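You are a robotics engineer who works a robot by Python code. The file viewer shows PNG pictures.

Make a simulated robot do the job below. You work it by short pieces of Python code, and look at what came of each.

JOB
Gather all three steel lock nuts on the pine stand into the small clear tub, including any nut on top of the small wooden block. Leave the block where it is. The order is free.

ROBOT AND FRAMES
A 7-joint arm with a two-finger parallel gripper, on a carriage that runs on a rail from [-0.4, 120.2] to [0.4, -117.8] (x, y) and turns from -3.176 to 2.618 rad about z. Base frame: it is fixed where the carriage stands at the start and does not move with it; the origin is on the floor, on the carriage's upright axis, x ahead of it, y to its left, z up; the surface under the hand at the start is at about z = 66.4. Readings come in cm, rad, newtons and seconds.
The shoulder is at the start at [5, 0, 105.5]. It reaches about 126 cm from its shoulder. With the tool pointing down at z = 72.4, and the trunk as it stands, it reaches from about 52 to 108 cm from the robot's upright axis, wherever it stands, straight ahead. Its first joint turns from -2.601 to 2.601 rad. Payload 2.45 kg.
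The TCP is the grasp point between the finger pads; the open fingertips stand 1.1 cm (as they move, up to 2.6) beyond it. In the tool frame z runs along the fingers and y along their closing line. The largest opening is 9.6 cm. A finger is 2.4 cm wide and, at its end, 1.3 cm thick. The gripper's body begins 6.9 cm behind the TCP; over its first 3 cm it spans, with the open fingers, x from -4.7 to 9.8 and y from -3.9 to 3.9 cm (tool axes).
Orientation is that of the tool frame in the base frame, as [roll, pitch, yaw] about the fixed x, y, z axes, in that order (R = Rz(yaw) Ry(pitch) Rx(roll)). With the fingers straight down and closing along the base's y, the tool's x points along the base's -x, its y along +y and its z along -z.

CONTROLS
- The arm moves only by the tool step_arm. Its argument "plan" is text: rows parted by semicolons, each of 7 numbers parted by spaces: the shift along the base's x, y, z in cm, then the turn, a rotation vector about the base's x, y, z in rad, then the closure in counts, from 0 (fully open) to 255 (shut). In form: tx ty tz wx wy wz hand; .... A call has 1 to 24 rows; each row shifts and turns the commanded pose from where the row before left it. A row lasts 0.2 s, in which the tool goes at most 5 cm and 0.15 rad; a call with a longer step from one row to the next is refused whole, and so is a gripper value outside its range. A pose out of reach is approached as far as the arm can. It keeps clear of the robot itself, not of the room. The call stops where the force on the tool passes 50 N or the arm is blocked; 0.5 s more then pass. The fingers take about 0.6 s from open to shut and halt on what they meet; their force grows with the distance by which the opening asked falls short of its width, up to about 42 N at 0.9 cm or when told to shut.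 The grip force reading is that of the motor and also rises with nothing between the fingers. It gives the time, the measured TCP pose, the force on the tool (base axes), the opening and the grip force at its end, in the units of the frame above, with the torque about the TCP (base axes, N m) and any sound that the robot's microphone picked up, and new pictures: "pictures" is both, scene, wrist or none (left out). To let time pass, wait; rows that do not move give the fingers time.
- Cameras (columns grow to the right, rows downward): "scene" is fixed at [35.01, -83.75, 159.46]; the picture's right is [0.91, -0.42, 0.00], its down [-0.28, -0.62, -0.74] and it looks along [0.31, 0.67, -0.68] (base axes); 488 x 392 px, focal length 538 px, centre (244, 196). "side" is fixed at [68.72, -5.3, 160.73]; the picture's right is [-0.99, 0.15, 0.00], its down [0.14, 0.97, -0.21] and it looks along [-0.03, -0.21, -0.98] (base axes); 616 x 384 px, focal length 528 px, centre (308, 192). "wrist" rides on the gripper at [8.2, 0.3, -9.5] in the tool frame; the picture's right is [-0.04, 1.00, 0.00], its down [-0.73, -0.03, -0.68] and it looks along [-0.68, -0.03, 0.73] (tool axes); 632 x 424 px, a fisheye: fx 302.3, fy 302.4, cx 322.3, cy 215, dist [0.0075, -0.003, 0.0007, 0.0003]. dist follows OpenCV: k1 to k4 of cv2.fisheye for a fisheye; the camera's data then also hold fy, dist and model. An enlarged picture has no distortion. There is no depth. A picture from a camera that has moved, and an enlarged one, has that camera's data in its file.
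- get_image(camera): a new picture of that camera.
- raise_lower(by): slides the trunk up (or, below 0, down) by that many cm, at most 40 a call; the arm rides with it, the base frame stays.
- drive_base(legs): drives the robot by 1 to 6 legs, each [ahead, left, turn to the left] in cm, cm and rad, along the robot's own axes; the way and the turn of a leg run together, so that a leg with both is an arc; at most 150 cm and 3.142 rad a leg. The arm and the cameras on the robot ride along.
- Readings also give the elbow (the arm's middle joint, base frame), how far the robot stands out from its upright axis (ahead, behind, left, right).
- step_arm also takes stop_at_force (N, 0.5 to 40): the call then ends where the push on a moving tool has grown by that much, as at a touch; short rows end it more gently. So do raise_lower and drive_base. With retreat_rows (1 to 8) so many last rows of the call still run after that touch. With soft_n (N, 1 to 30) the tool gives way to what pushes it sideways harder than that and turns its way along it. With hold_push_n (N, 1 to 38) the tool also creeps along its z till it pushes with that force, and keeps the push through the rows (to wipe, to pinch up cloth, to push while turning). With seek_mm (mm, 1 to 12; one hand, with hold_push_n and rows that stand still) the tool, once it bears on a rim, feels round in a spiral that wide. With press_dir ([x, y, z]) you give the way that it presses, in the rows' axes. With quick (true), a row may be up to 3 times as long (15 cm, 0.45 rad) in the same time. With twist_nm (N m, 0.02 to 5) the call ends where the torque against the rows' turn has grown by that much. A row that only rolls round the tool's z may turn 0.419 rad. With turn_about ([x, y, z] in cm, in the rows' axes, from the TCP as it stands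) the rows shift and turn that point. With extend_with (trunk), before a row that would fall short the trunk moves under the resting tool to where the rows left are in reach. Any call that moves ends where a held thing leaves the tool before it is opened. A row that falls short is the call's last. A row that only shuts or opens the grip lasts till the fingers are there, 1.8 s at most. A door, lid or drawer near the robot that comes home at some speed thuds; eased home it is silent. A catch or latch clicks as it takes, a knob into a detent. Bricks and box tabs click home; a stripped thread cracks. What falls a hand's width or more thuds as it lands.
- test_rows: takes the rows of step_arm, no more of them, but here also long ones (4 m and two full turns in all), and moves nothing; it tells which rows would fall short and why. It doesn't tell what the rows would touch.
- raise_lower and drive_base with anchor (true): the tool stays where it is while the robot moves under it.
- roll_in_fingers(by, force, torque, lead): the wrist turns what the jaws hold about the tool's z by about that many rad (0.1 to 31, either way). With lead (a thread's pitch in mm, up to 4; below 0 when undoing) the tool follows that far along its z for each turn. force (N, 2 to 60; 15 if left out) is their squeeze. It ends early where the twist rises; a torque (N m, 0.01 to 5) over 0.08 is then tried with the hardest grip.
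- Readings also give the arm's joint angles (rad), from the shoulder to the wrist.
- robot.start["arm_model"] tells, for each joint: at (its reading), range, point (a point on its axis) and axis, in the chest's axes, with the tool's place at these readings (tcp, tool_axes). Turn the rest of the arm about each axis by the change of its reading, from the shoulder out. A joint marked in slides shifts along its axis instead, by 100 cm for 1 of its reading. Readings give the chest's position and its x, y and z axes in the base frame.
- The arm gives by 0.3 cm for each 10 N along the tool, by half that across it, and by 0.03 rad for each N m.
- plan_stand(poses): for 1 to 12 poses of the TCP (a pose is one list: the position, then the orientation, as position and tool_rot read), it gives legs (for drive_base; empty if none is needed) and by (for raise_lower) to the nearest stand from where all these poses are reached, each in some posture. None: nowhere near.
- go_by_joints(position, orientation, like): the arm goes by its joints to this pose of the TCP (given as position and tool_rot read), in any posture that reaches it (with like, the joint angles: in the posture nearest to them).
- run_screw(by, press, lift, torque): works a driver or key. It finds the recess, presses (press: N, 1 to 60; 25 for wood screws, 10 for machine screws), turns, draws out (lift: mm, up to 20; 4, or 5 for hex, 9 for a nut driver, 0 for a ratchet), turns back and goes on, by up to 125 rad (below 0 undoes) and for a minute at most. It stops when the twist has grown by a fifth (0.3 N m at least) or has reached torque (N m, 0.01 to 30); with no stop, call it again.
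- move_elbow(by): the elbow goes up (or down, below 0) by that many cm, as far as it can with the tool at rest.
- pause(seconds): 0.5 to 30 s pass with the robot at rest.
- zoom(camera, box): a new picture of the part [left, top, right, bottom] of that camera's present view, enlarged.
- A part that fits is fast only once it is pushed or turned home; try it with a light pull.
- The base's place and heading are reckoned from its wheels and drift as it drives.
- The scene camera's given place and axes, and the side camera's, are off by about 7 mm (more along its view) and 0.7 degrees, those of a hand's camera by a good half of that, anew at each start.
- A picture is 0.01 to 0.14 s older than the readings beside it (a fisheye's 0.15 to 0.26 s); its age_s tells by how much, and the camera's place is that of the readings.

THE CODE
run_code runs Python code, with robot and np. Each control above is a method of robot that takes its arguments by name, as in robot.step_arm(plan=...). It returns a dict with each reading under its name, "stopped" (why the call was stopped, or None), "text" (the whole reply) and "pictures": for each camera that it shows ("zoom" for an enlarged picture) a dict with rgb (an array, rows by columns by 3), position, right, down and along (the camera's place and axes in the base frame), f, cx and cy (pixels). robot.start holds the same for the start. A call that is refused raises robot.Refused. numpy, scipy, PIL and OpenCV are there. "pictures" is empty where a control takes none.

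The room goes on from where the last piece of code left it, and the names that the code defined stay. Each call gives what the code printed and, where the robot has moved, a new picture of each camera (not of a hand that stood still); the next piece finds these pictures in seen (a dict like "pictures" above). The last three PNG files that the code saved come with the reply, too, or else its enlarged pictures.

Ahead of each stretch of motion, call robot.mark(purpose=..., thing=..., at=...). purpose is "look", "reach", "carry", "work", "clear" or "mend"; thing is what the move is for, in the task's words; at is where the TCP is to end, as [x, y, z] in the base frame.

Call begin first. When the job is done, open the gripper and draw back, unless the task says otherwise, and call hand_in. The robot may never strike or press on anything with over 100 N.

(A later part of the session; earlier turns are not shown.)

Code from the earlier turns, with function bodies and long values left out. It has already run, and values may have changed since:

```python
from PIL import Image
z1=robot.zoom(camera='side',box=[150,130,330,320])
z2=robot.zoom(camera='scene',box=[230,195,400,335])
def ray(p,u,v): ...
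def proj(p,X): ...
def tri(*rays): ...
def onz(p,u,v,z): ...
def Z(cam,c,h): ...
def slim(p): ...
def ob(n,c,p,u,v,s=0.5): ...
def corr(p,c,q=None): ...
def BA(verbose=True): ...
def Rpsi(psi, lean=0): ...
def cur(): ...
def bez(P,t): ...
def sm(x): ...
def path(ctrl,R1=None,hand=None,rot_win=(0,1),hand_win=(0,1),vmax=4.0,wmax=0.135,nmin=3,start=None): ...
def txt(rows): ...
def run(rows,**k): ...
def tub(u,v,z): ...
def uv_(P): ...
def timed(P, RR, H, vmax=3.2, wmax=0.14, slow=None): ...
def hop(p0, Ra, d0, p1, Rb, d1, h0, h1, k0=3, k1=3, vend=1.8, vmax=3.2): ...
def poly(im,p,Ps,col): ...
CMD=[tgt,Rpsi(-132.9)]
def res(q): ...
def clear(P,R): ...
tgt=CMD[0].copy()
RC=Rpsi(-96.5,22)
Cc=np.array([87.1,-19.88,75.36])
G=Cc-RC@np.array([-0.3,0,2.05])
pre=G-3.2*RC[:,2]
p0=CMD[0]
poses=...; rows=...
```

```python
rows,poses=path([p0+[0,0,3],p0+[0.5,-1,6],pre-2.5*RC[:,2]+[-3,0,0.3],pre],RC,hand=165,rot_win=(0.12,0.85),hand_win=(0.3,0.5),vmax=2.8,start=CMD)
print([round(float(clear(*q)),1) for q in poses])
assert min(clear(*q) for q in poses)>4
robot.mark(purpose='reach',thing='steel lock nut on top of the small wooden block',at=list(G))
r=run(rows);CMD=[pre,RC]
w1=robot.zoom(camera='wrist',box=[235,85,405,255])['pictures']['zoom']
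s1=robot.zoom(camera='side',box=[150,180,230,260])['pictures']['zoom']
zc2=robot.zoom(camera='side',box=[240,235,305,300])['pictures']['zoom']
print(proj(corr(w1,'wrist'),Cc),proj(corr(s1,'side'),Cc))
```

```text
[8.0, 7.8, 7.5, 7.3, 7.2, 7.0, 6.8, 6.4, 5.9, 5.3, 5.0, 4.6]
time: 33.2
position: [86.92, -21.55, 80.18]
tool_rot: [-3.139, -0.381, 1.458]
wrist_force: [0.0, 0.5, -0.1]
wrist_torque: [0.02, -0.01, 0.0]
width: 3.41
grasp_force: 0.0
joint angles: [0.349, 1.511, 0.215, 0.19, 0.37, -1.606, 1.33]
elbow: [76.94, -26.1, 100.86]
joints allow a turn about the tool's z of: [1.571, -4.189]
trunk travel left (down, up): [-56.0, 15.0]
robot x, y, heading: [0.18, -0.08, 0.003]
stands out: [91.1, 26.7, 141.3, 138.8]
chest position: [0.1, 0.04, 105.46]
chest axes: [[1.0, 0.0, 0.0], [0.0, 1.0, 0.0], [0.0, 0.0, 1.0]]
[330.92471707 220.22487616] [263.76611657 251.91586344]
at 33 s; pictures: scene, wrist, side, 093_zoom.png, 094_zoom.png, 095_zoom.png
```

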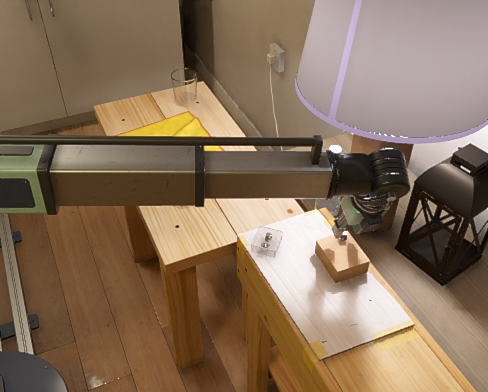

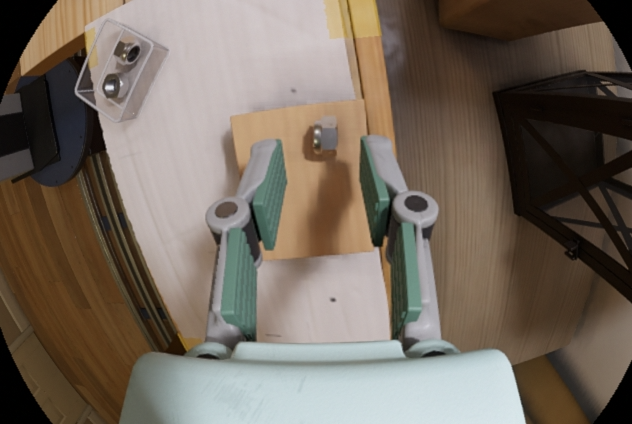

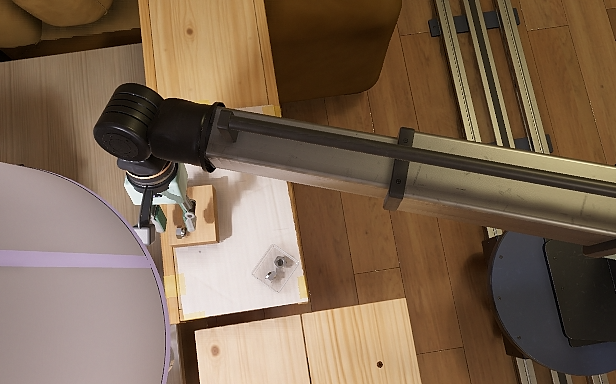

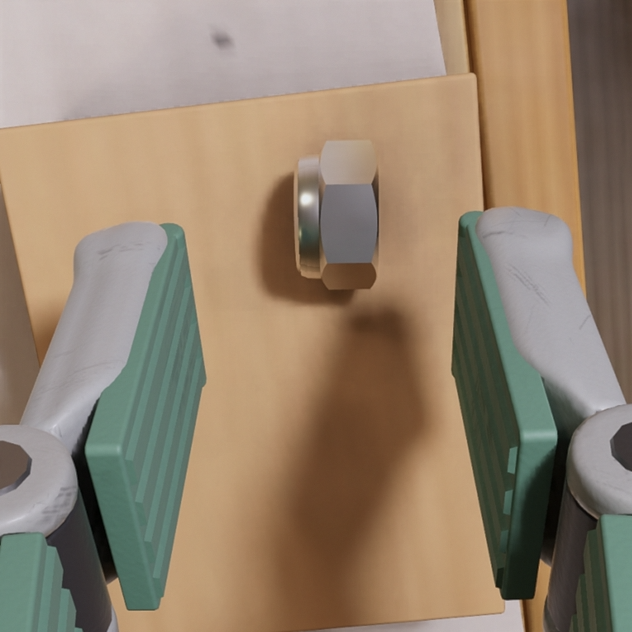

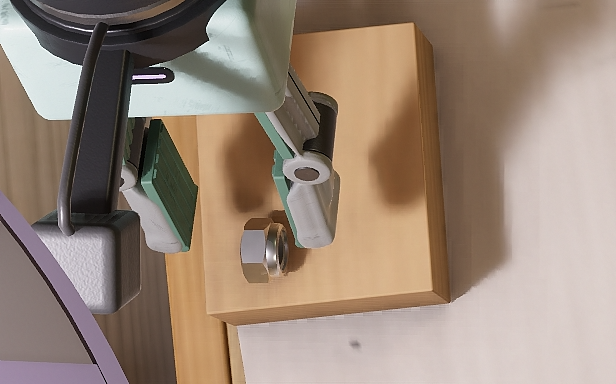

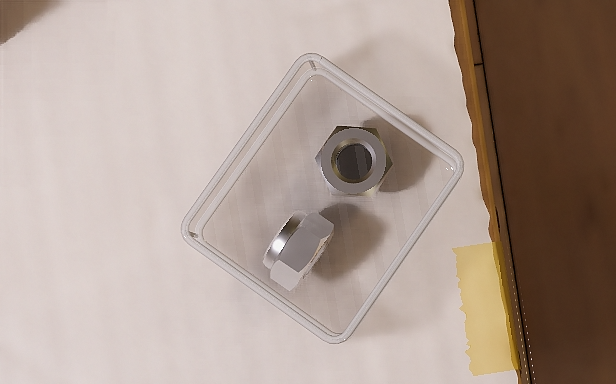

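```python
G2=G+0.1*RC[:,1]+np.array([0,0.04,0.05])
rows,poses=path([G2],RC,vmax=1.4,start=CMD)
r=run(rows,stop_at_force=4);CMD=[G2,RC]
if r['stopped']:CMD[0]=np.array(r['position'])
print(G2)
if np.linalg.norm(np.array(r['position'])-G2)<0.35:
    r=run([np.r_[np.zeros(6),255]])
w1=robot.zoom(camera='wrist',box=[255,105,385,235])['pictures']['zoom']
s1=robot.zoom(camera='side',box=[155,200,215,260])['pictures']['zoom']
s2=robot.zoom(camera='scene',box=[313,205,378,270])['pictures']['zoom']
```

```text
time: 35.0
position: [87.14, -20.25, 77.35]
tool_rot: [-3.139, -0.381, 1.458]
wrist_force: [0.0, 0.3, -0.9]
wrist_torque: [0.02, 0.04, 0.01]
width: 3.41
grasp_force: 0.1
joint angles: [0.335, 1.478, 0.215, 0.19, 0.37, -1.569, 1.332]
elbow: [76.89, -25.04, 98.49]
joints allow a turn about the tool's z of: [1.571, -4.189]
trunk travel left (down, up): [-56.0, 15.0]
robot x, y, heading: [0.18, -0.08, 0.003]
stands out: [91.4, 26.7, 141.3, 138.8]
chest position: [0.1, 0.04, 105.46]
chest axes: [[1.0, 0.0, 0.0], [0.0, 1.0, 0.0], [0.0, 0.0, 1.0]]
[ 87.14391157 -20.33796025  77.42310888]
time: 35.8
position: [87.13, -20.25, 77.36]
tool_rot: [-3.139, -0.381, 1.458]
wrist_force: [0.1, 0.5, 0.4]
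mean force: [0.29, 0.0, 0.57]
wrist_torque: [0.0, 0.0, 0.02]
width: 1.26
grasp_force: 42.1
joint angles: [0.335, 1.478, 0.215, 0.19, 0.37, -1.569, 1.332]
elbow: [76.89, -25.04, 98.49]
joints allow a turn about the tool's z of: [1.571, -4.189]
trunk travel left (down, up): [-56.0, 15.0]
robot x, y, heading: [0.18, -0.08, 0.003]
stands out: [91.4, 26.7, 141.3, 138.8]
chest position: [0.1, 0.04, 105.46]
chest axes: [[1.0, 0.0, 0.0], [0.0, 1.0, 0.0], [0.0, 0.0, 1.0]]
at 36 s; pictures: scene, wrist, side, 099_zoom.png, 100_zoom.png, 101_zoom.png
```

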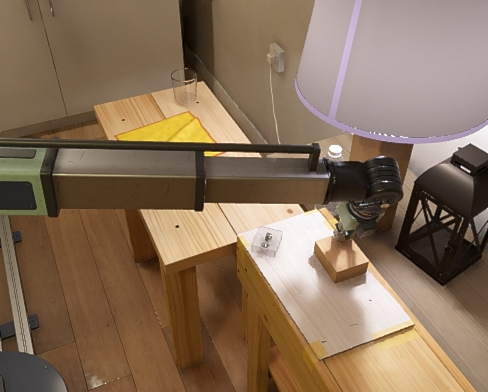

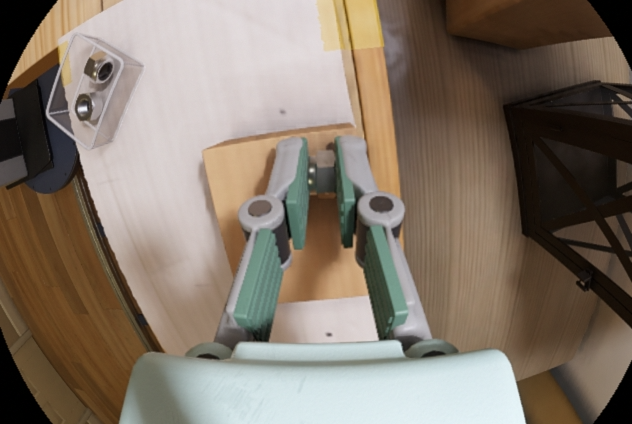

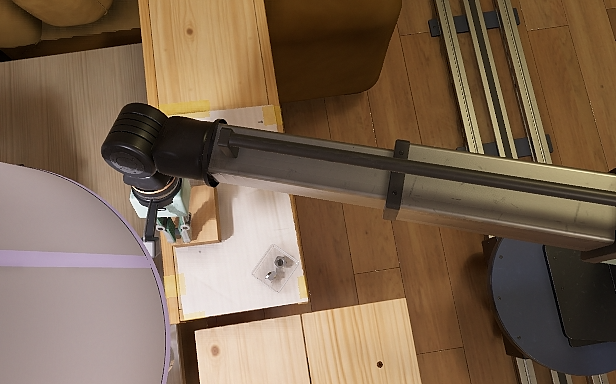

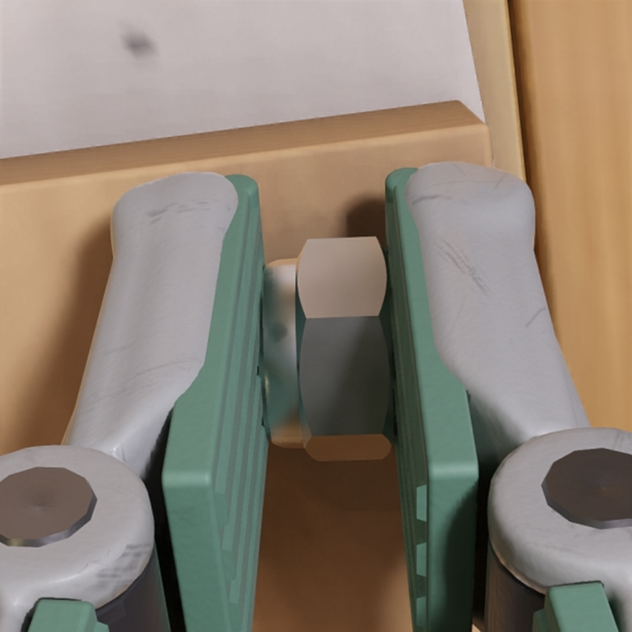

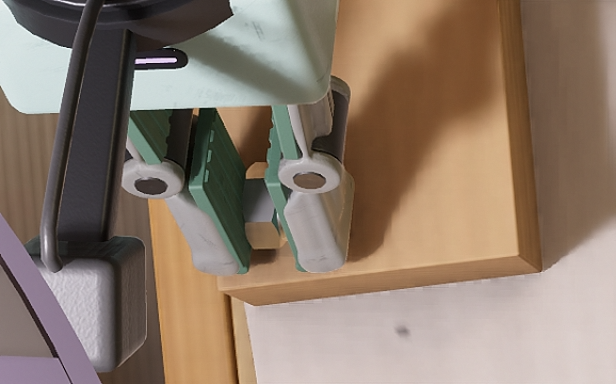

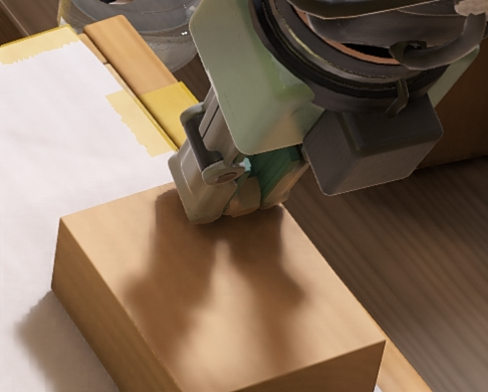

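```python
cs=corr(zc2,'side')
Rm=np.array([onz(cs,u,v,73.22) for u,v in[(340,341),(184,233),(309,55),(462,163)]])
TC=Rm.mean(0);d=(Rm[1]-Rm[2]+Rm[0]-Rm[3])/2;a=np.arctan2(d[1],d[0]);print(TC,np.degrees(a))
U=np.array([np.cos(a),np.sin(a),0]);V=np.array([-np.sin(a),np.cos(a),0])
Bt=onz(cs,353,160,72.3);print('B',Bt,uv_(Bt),'released at',uv_(np.array([72.09,-12.85,0])))
for nm,px,z in[('A nylon edge',(275,232),72.85),('A nylon edge2',(264,262),72.05),('A nylon edge3',(295,212),72.05),('A top',(303,252),73.0),('A back',(334,226),72.05),('A back',(291,290),72.05)]:print(nm,uv_(onz(cs,*px,z)))
P,R=cur();Y,e=tri(ray(corr(w1,'wrist'),328,349),ray(corr(s1,'side'),267,206));print(R.T@(Y-P),R.T@(Cc-P))
RT=Rpsi(np.degrees(a)-180)
nut=tub(1.0,-1.35,0);tgt=nut-RT@np.array([-0.3,0,0]);tgt[2]=76.9
p0=CMD[0]
rows,poses=path([p0-3*RC[:,2],p0+[-5,0,3.2],tgt+[2,-1,3.5],tgt],RT,rot_win=(0.25,0.97),vmax=2.2,wmax=0.11,start=CMD)
for (P,R) in poses[1:]:print(np.round(P,1),round(clear(P,R),1))
print(robot.test_rows(plan=txt(rows))['text'])
```

```text
[ 72.8748233  -12.04963594  73.22      ] 46.97692901325369
B [ 71.96733428 -13.0249815   72.3       ] [-1.33 -0.  ] released at [-1.12  0.03]
A nylon edge [ 1.54 -0.6 ]
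A nylon edge2 [ 2.39 -0.44]
A nylon edge3 [ 0.77 -0.53]
A top [1.55 0.37]
A back [0.47 0.6 ]
A back [2.59 0.63]
[0.07663174 0.03719679 1.21700069] [-0.40554664 -0.06629065  1.99221923]
[ 87.  -20.6  78.2] 4.4
[ 85.9 -20.5  79.2] 4.7
[ 84.1 -19.8  79.8] 4.7
[ 82.7 -18.9  80. ] 4.4
[ 81.6 -18.   80. ] 4.1
[ 80.5 -17.2  80. ] 3.8
[ 79.4 -16.2  79.8] 3.6
[ 78.4 -15.3  79.5] 3.5
[ 77.3 -14.2  79.1] 3.6
[ 76.1 -13.1  78.4] 4.1
[ 75.2 -12.3  77.5] 4.8
[ 74.7 -12.   76.9] 5.3
every row is in reach
at 36 s; pictures: scene, wrist, side
```

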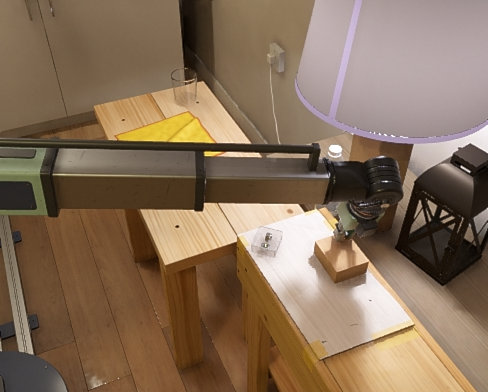

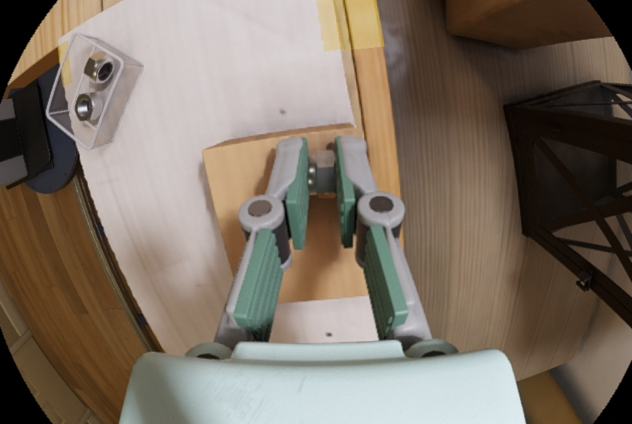

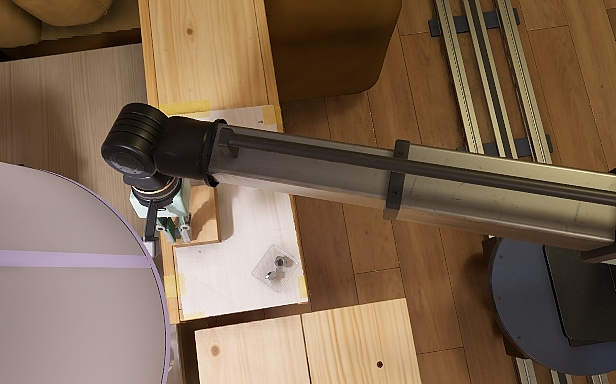

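```python
nut=tub(1.05,-1.38,0);tgt=nut-RT@np.array([-0.3,0,0]);tgt[2]=76.8
rows,poses=path([p0-3*RC[:,2],p0+[-10,0,3.2],tgt+[-0.5,-2,3.5],tgt],RT,rot_win=(0.35,1.0),vmax=2.2,wmax=0.11,start=CMD)
for (P,R) in poses[1:]:print(np.round(P,1),round(clear(P,R),1))
assert min(clear(*q) for q in poses)>4
robot.mark(purpose='carry',thing='steel lock nut from the block into the small clear tub',at=[tgt[0],tgt[1],76.1])
r=run(rows);CMD=[tgt,RT]
print(uv_(np.array(r['position'])))
w1=robot.zoom(camera='wrist',box=[205,75,395,265])['pictures']['zoom']
s1=robot.zoom(camera='scene',box=[238,195,303,265])['pictures']['zoom']
```

```text
[ 86.9 -20.6  78.1] 4.5
[ 85.6 -20.7  79. ] 5.0
[ 83.6 -20.3  79.6] 5.8
[ 81.7 -19.7  79.9] 6.5
[ 79.9 -18.8  80. ] 6.9
[ 78.5 -17.9  80. ] 6.9
[ 77.5 -17.1  79.8] 6.8
[ 76.6 -16.3  79.6] 6.6
[ 75.9 -15.4  79.4] 6.3
[ 75.3 -14.5  79. ] 5.9
[ 74.9 -13.4  78.3] 5.5
[ 74.8 -12.5  77.4] 5.3
[ 74.8 -12.   76.8] 5.2
time: 38.9
position: [74.83, -11.93, 76.6]
tool_rot: [-3.14, -0.001, 0.82]
wrist_force: [0.0, 0.2, -0.9]
wrist_torque: [0.04, 0.02, 0.0]
width: 1.26
grasp_force: 41.5
joint angles: [0.169, 1.47, 0.138, 0.113, 0.0, -1.47, 2.154]
elbow: [65.1, -10.33, 99.36]
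joints allow a turn about the tool's z of: [0.698, -5.061]
trunk travel left (down, up): [-56.0, 15.0]
robot x, y, heading: [0.18, -0.08, 0.003]
stands out: [83.3, 26.7, 141.3, 138.8]
chest position: [0.1, 0.04, 105.46]
chest axes: [[1.0, 0.0, 0.0], [0.0, 1.0, 0.0], [0.0, 0.0, 1.0]]
[ 1.42 -1.35]
at 39 s; pictures: scene, wrist, side, 106_zoom.png, 107_zoom.png
```

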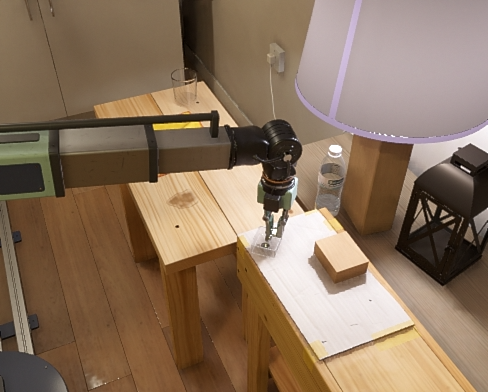

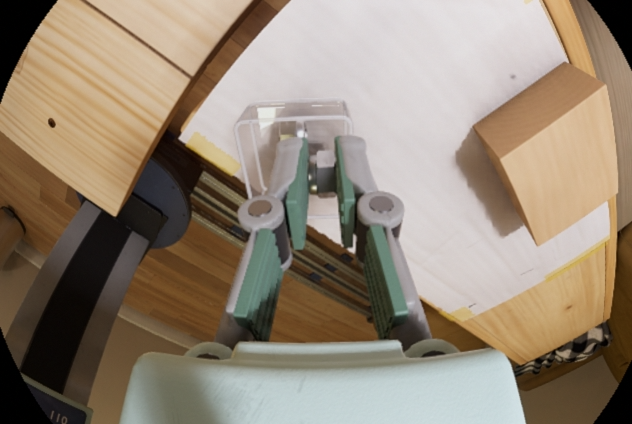

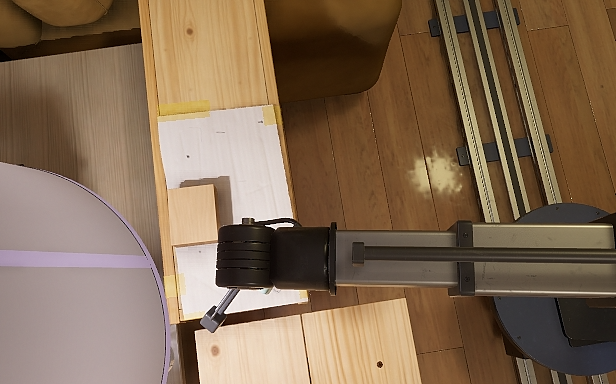

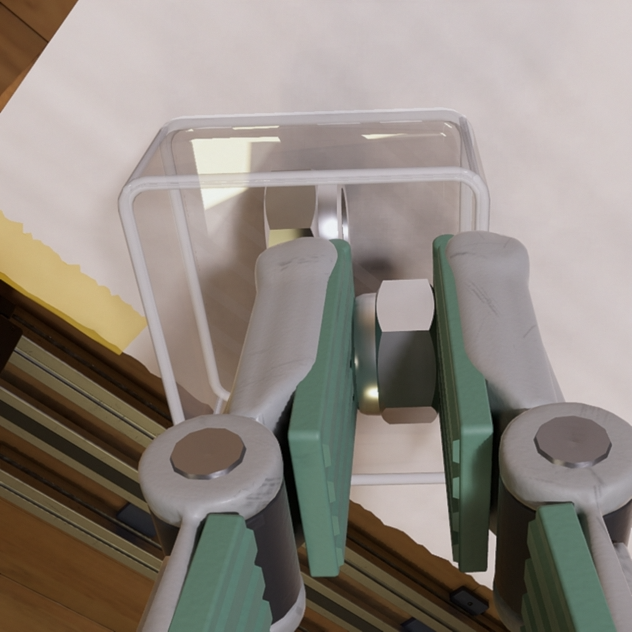

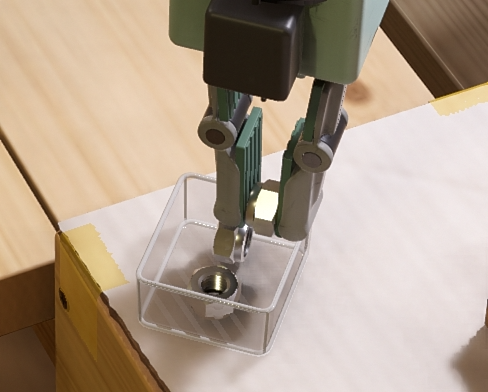

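```python
cw=corr(w1,'wrist')
for nm,px,z in[('A nylon',(349,220),72.05),('A back',(264,215),72.05),('wall R in',(478,215),73.25),('wall L in',(134,215),73.25),('near',(310,186),73.25),('held L',(354,350),74.6),('held R',(438,350),74.6),('pad L',(350,242),74.0),('pad R',(433,238),74.0)]:print(nm,uv_(onz(cw,*px,z)))
```

```text
A nylon [ 1.9 -0.4]
A back [2.06 1.  ]
wall R in [ 2.51 -2.46]
wall L in [2.74 2.75]
near [3.08 0.04]
held L [ 1.07 -0.5 ]
held R [ 1.01 -1.78]
pad L [ 2.55 -0.54]
pad R [ 2.56 -1.75]
at 39 s; pictures: none, as the robot has not moved
```

```python
tgt=CMD[0]-0.12*V;tgt[2]=76.22
rows,poses=path([tgt],RT,vmax=1.0,nmin=2,start=CMD)
r=run(rows,stop_at_force=4);CMD[0]=tgt
if r['stopped']:CMD[0][2]=r['position'][2]
print(uv_(np.array(r['position'])))
if not r['stopped'] and abs(uv_(np.array(r['position']))[1]+1.47)<0.2:
    robot.mark(purpose='clear',thing='third steel lock nut in the tub',at=list(tgt))
    r=run([np.r_[np.zeros(6),205],np.r_[np.zeros(6),205]])
w1=robot.zoom(camera='wrist',box=[205,75,395,265])['pictures']['zoom']
s1=robot.zoom(camera='scene',box=[238,195,303,265])['pictures']['zoom']
```

```text
time: 39.9
position: [74.87, -12.02, 76.01]
tool_rot: [-3.139, -0.001, 0.82]
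wrist_force: [0.6, -0.4, 0.9]
wrist_torque: [-0.02, -0.01, 0.01]
width: 1.26
grasp_force: 42.2
joint angles: [0.171, 1.463, 0.138, 0.115, 0.002, -1.463, 2.152]
elbow: [65.24, -10.21, 98.73]
joints allow a turn about the tool's z of: [0.873, -5.061]
trunk travel left (down, up): [-56.0, 15.0]
robot x, y, heading: [0.18, -0.08, 0.003]
stands out: [83.4, 26.7, 141.3, 138.8]
chest position: [0.1, 0.04, 105.46]
chest axes: [[1.0, 0.0, 0.0], [0.0, 1.0, 0.0], [0.0, 0.0, 1.0]]
[ 1.38 -1.44]
time: 40.7
position: [74.87, -12.02, 76.02]
tool_rot: [-3.14, -0.001, 0.82]
wrist_force: [0.7, 0.7, 0.4]
mean force: [0.15, -0.59, 0.48]
wrist_torque: [-0.01, -0.03, 0.01]
width: 1.87
grasp_force: 0.0
joint angles: [0.171, 1.463, 0.138, 0.115, 0.0, -1.463, 2.154]
elbow: [65.06, -10.31, 98.56]
joints allow a turn about the tool's z of: [0.873, -5.061]
trunk travel left (down, up): [-56.0, 15.0]
robot x, y, heading: [0.18, -0.08, 0.003]
stands out: [83.4, 26.7, 141.3, 138.8]
chest position: [0.1, 0.04, 105.46]
chest axes: [[1.0, 0.0, 0.0], [0.0, 1.0, 0.0], [0.0, 0.0, 1.0]]
at 41 s; pictures: scene, wrist, side, 111_zoom.png, 112_zoom.png
```

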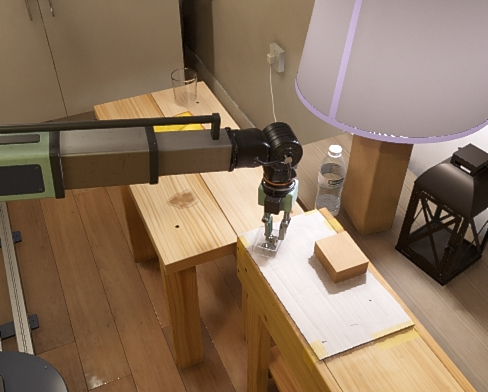

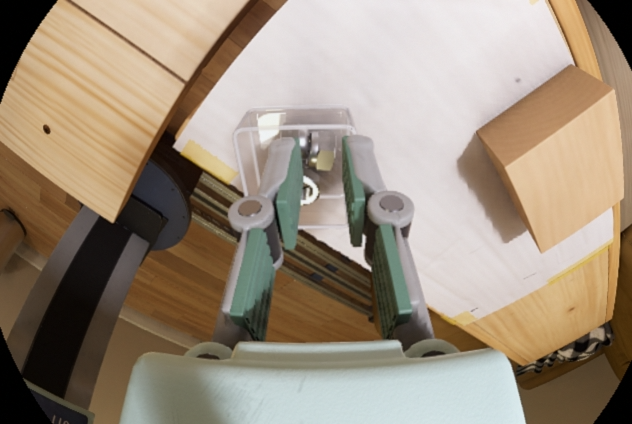

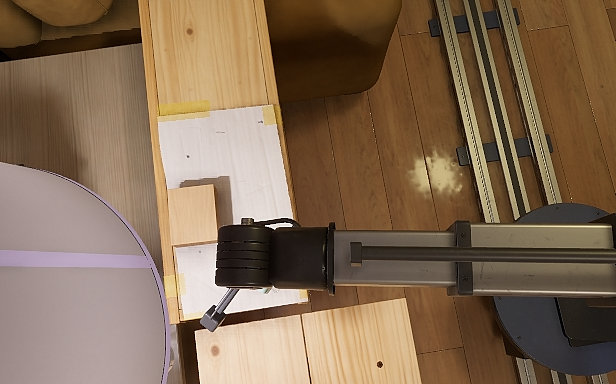

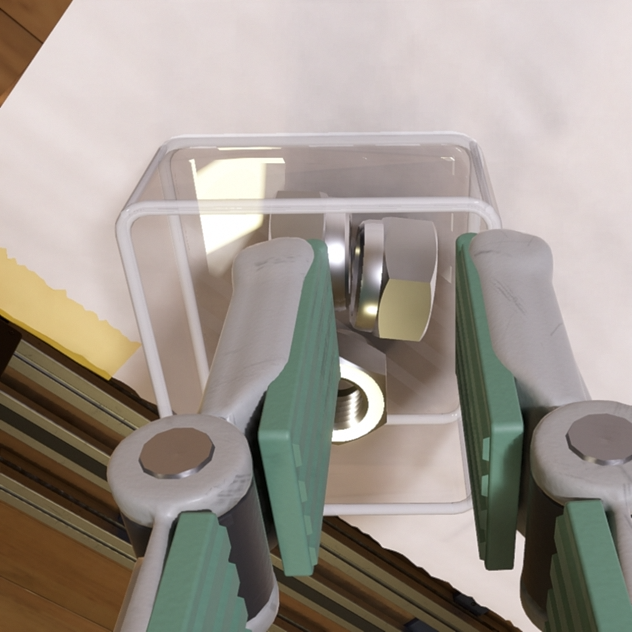

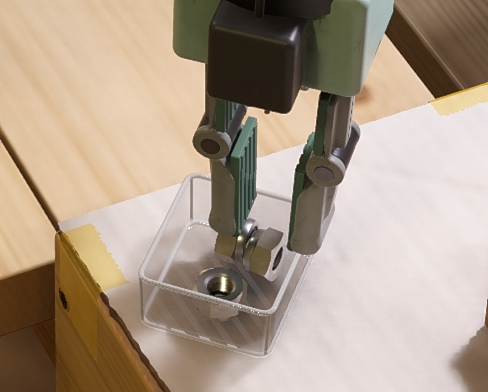

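```python
tgt=np.array([65.,-14.,91.]);p0=CMD[0]
rows,poses=path([p0+[0,0,4],p0+[-2,-0.5,9],tgt],RT,hand=0,hand_win=(0.2,0.7),vmax=4,start=CMD)
print(min(clear(*q) for q in poses))
t=robot.test_rows(plan=txt(rows));print(t['text'])
if 'every row' in t['text']:
    robot.mark(purpose='clear',thing='small clear tub with the three steel lock nuts',at=list(tgt))
    r=run(rows);CMD[0]=tgt
a=robot.zoom(camera='side',box=[150,130,330,320])['pictures']['zoom']
b=robot.zoom(camera='scene',box=[230,195,400,335])['pictures']['zoom']
c=robot.zoom(camera='scene',box=[240,215,295,270])['pictures']['zoom']
d=robot.zoom(camera='side',box=[240,235,305,300])['pictures']['zoom']
Image.fromarray(np.hstack([z1['pictures']['zoom']['rgb'],a['rgb']])).save('a.png')
Image.fromarray(np.hstack([z2['pictures']['zoom']['rgb'],b['rgb']])).save('b.png')
Image.fromarray(np.hstack([c['rgb'][:384],d['rgb']])).save('c.png')
```

```text
5.088247154220914
every row is in reach
time: 42.6
position: [64.93, -13.86, 90.74]
tool_rot: [3.141, -0.003, 0.82]
wrist_force: [-1.1, -0.3, 0.6]
wrist_torque: [0.0, -0.02, 0.01]
width: 9.58
grasp_force: 0.0
joint angles: [0.229, 1.684, 0.091, 0.068, 0.002, -1.681, 2.094]
elbow: [55.24, -11.7, 111.31]
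joints allow a turn about the tool's z of: [0.873, -5.061]
trunk travel left (down, up): [-56.0, 15.0]
robot x, y, heading: [0.18, -0.08, 0.003]
stands out: [73.4, 26.7, 141.3, 138.8]
chest position: [0.1, 0.04, 105.46]
chest axes: [[1.0, 0.0, 0.0], [0.0, 1.0, 0.0], [0.0, 0.0, 1.0]]
at 43 s; pictures: scene, wrist, side, a.png, b.png, c.png
```

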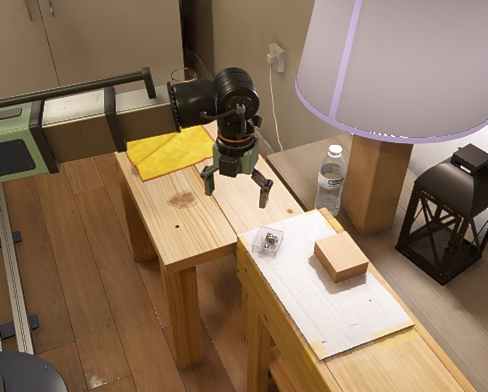

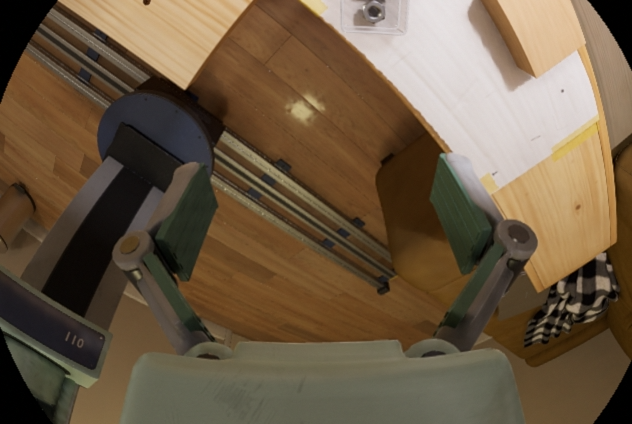

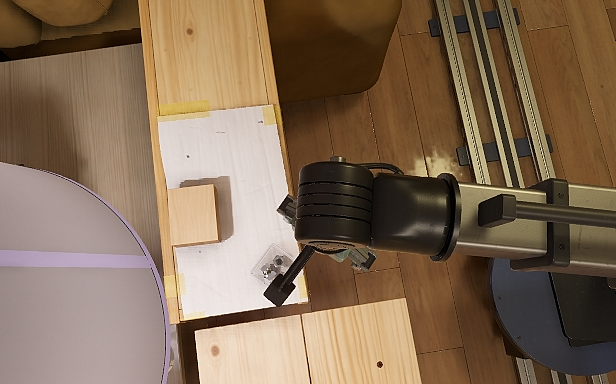

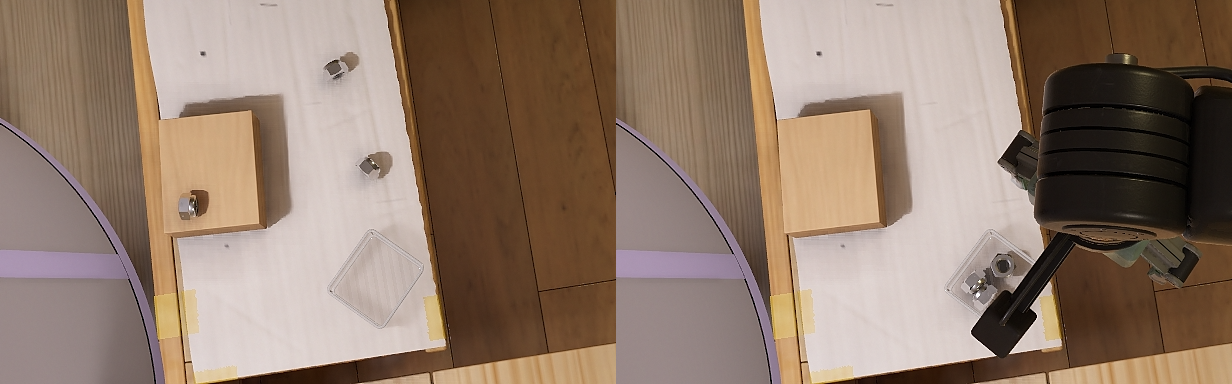

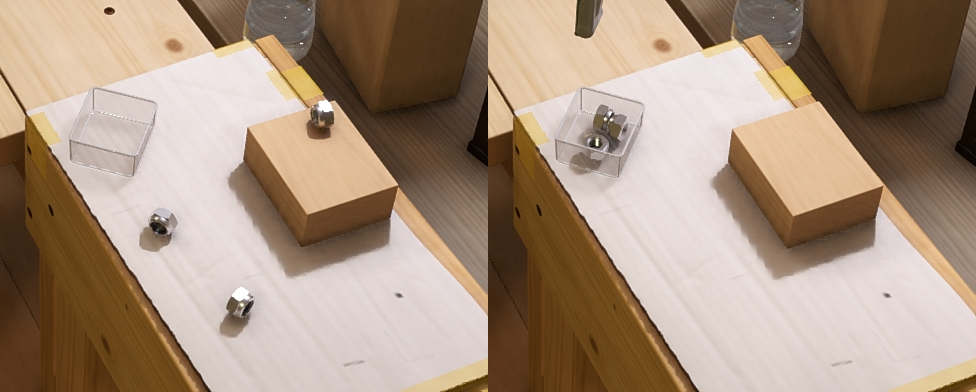

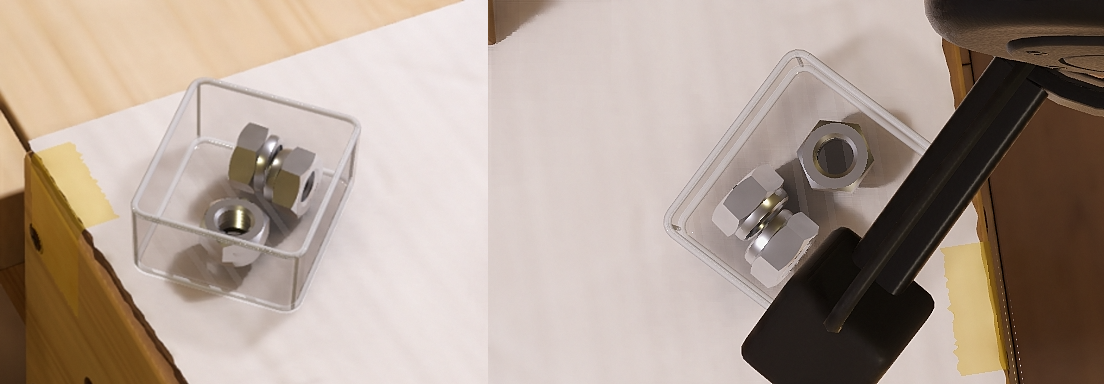

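Request:
hand_in()

```text
Handed in.
```

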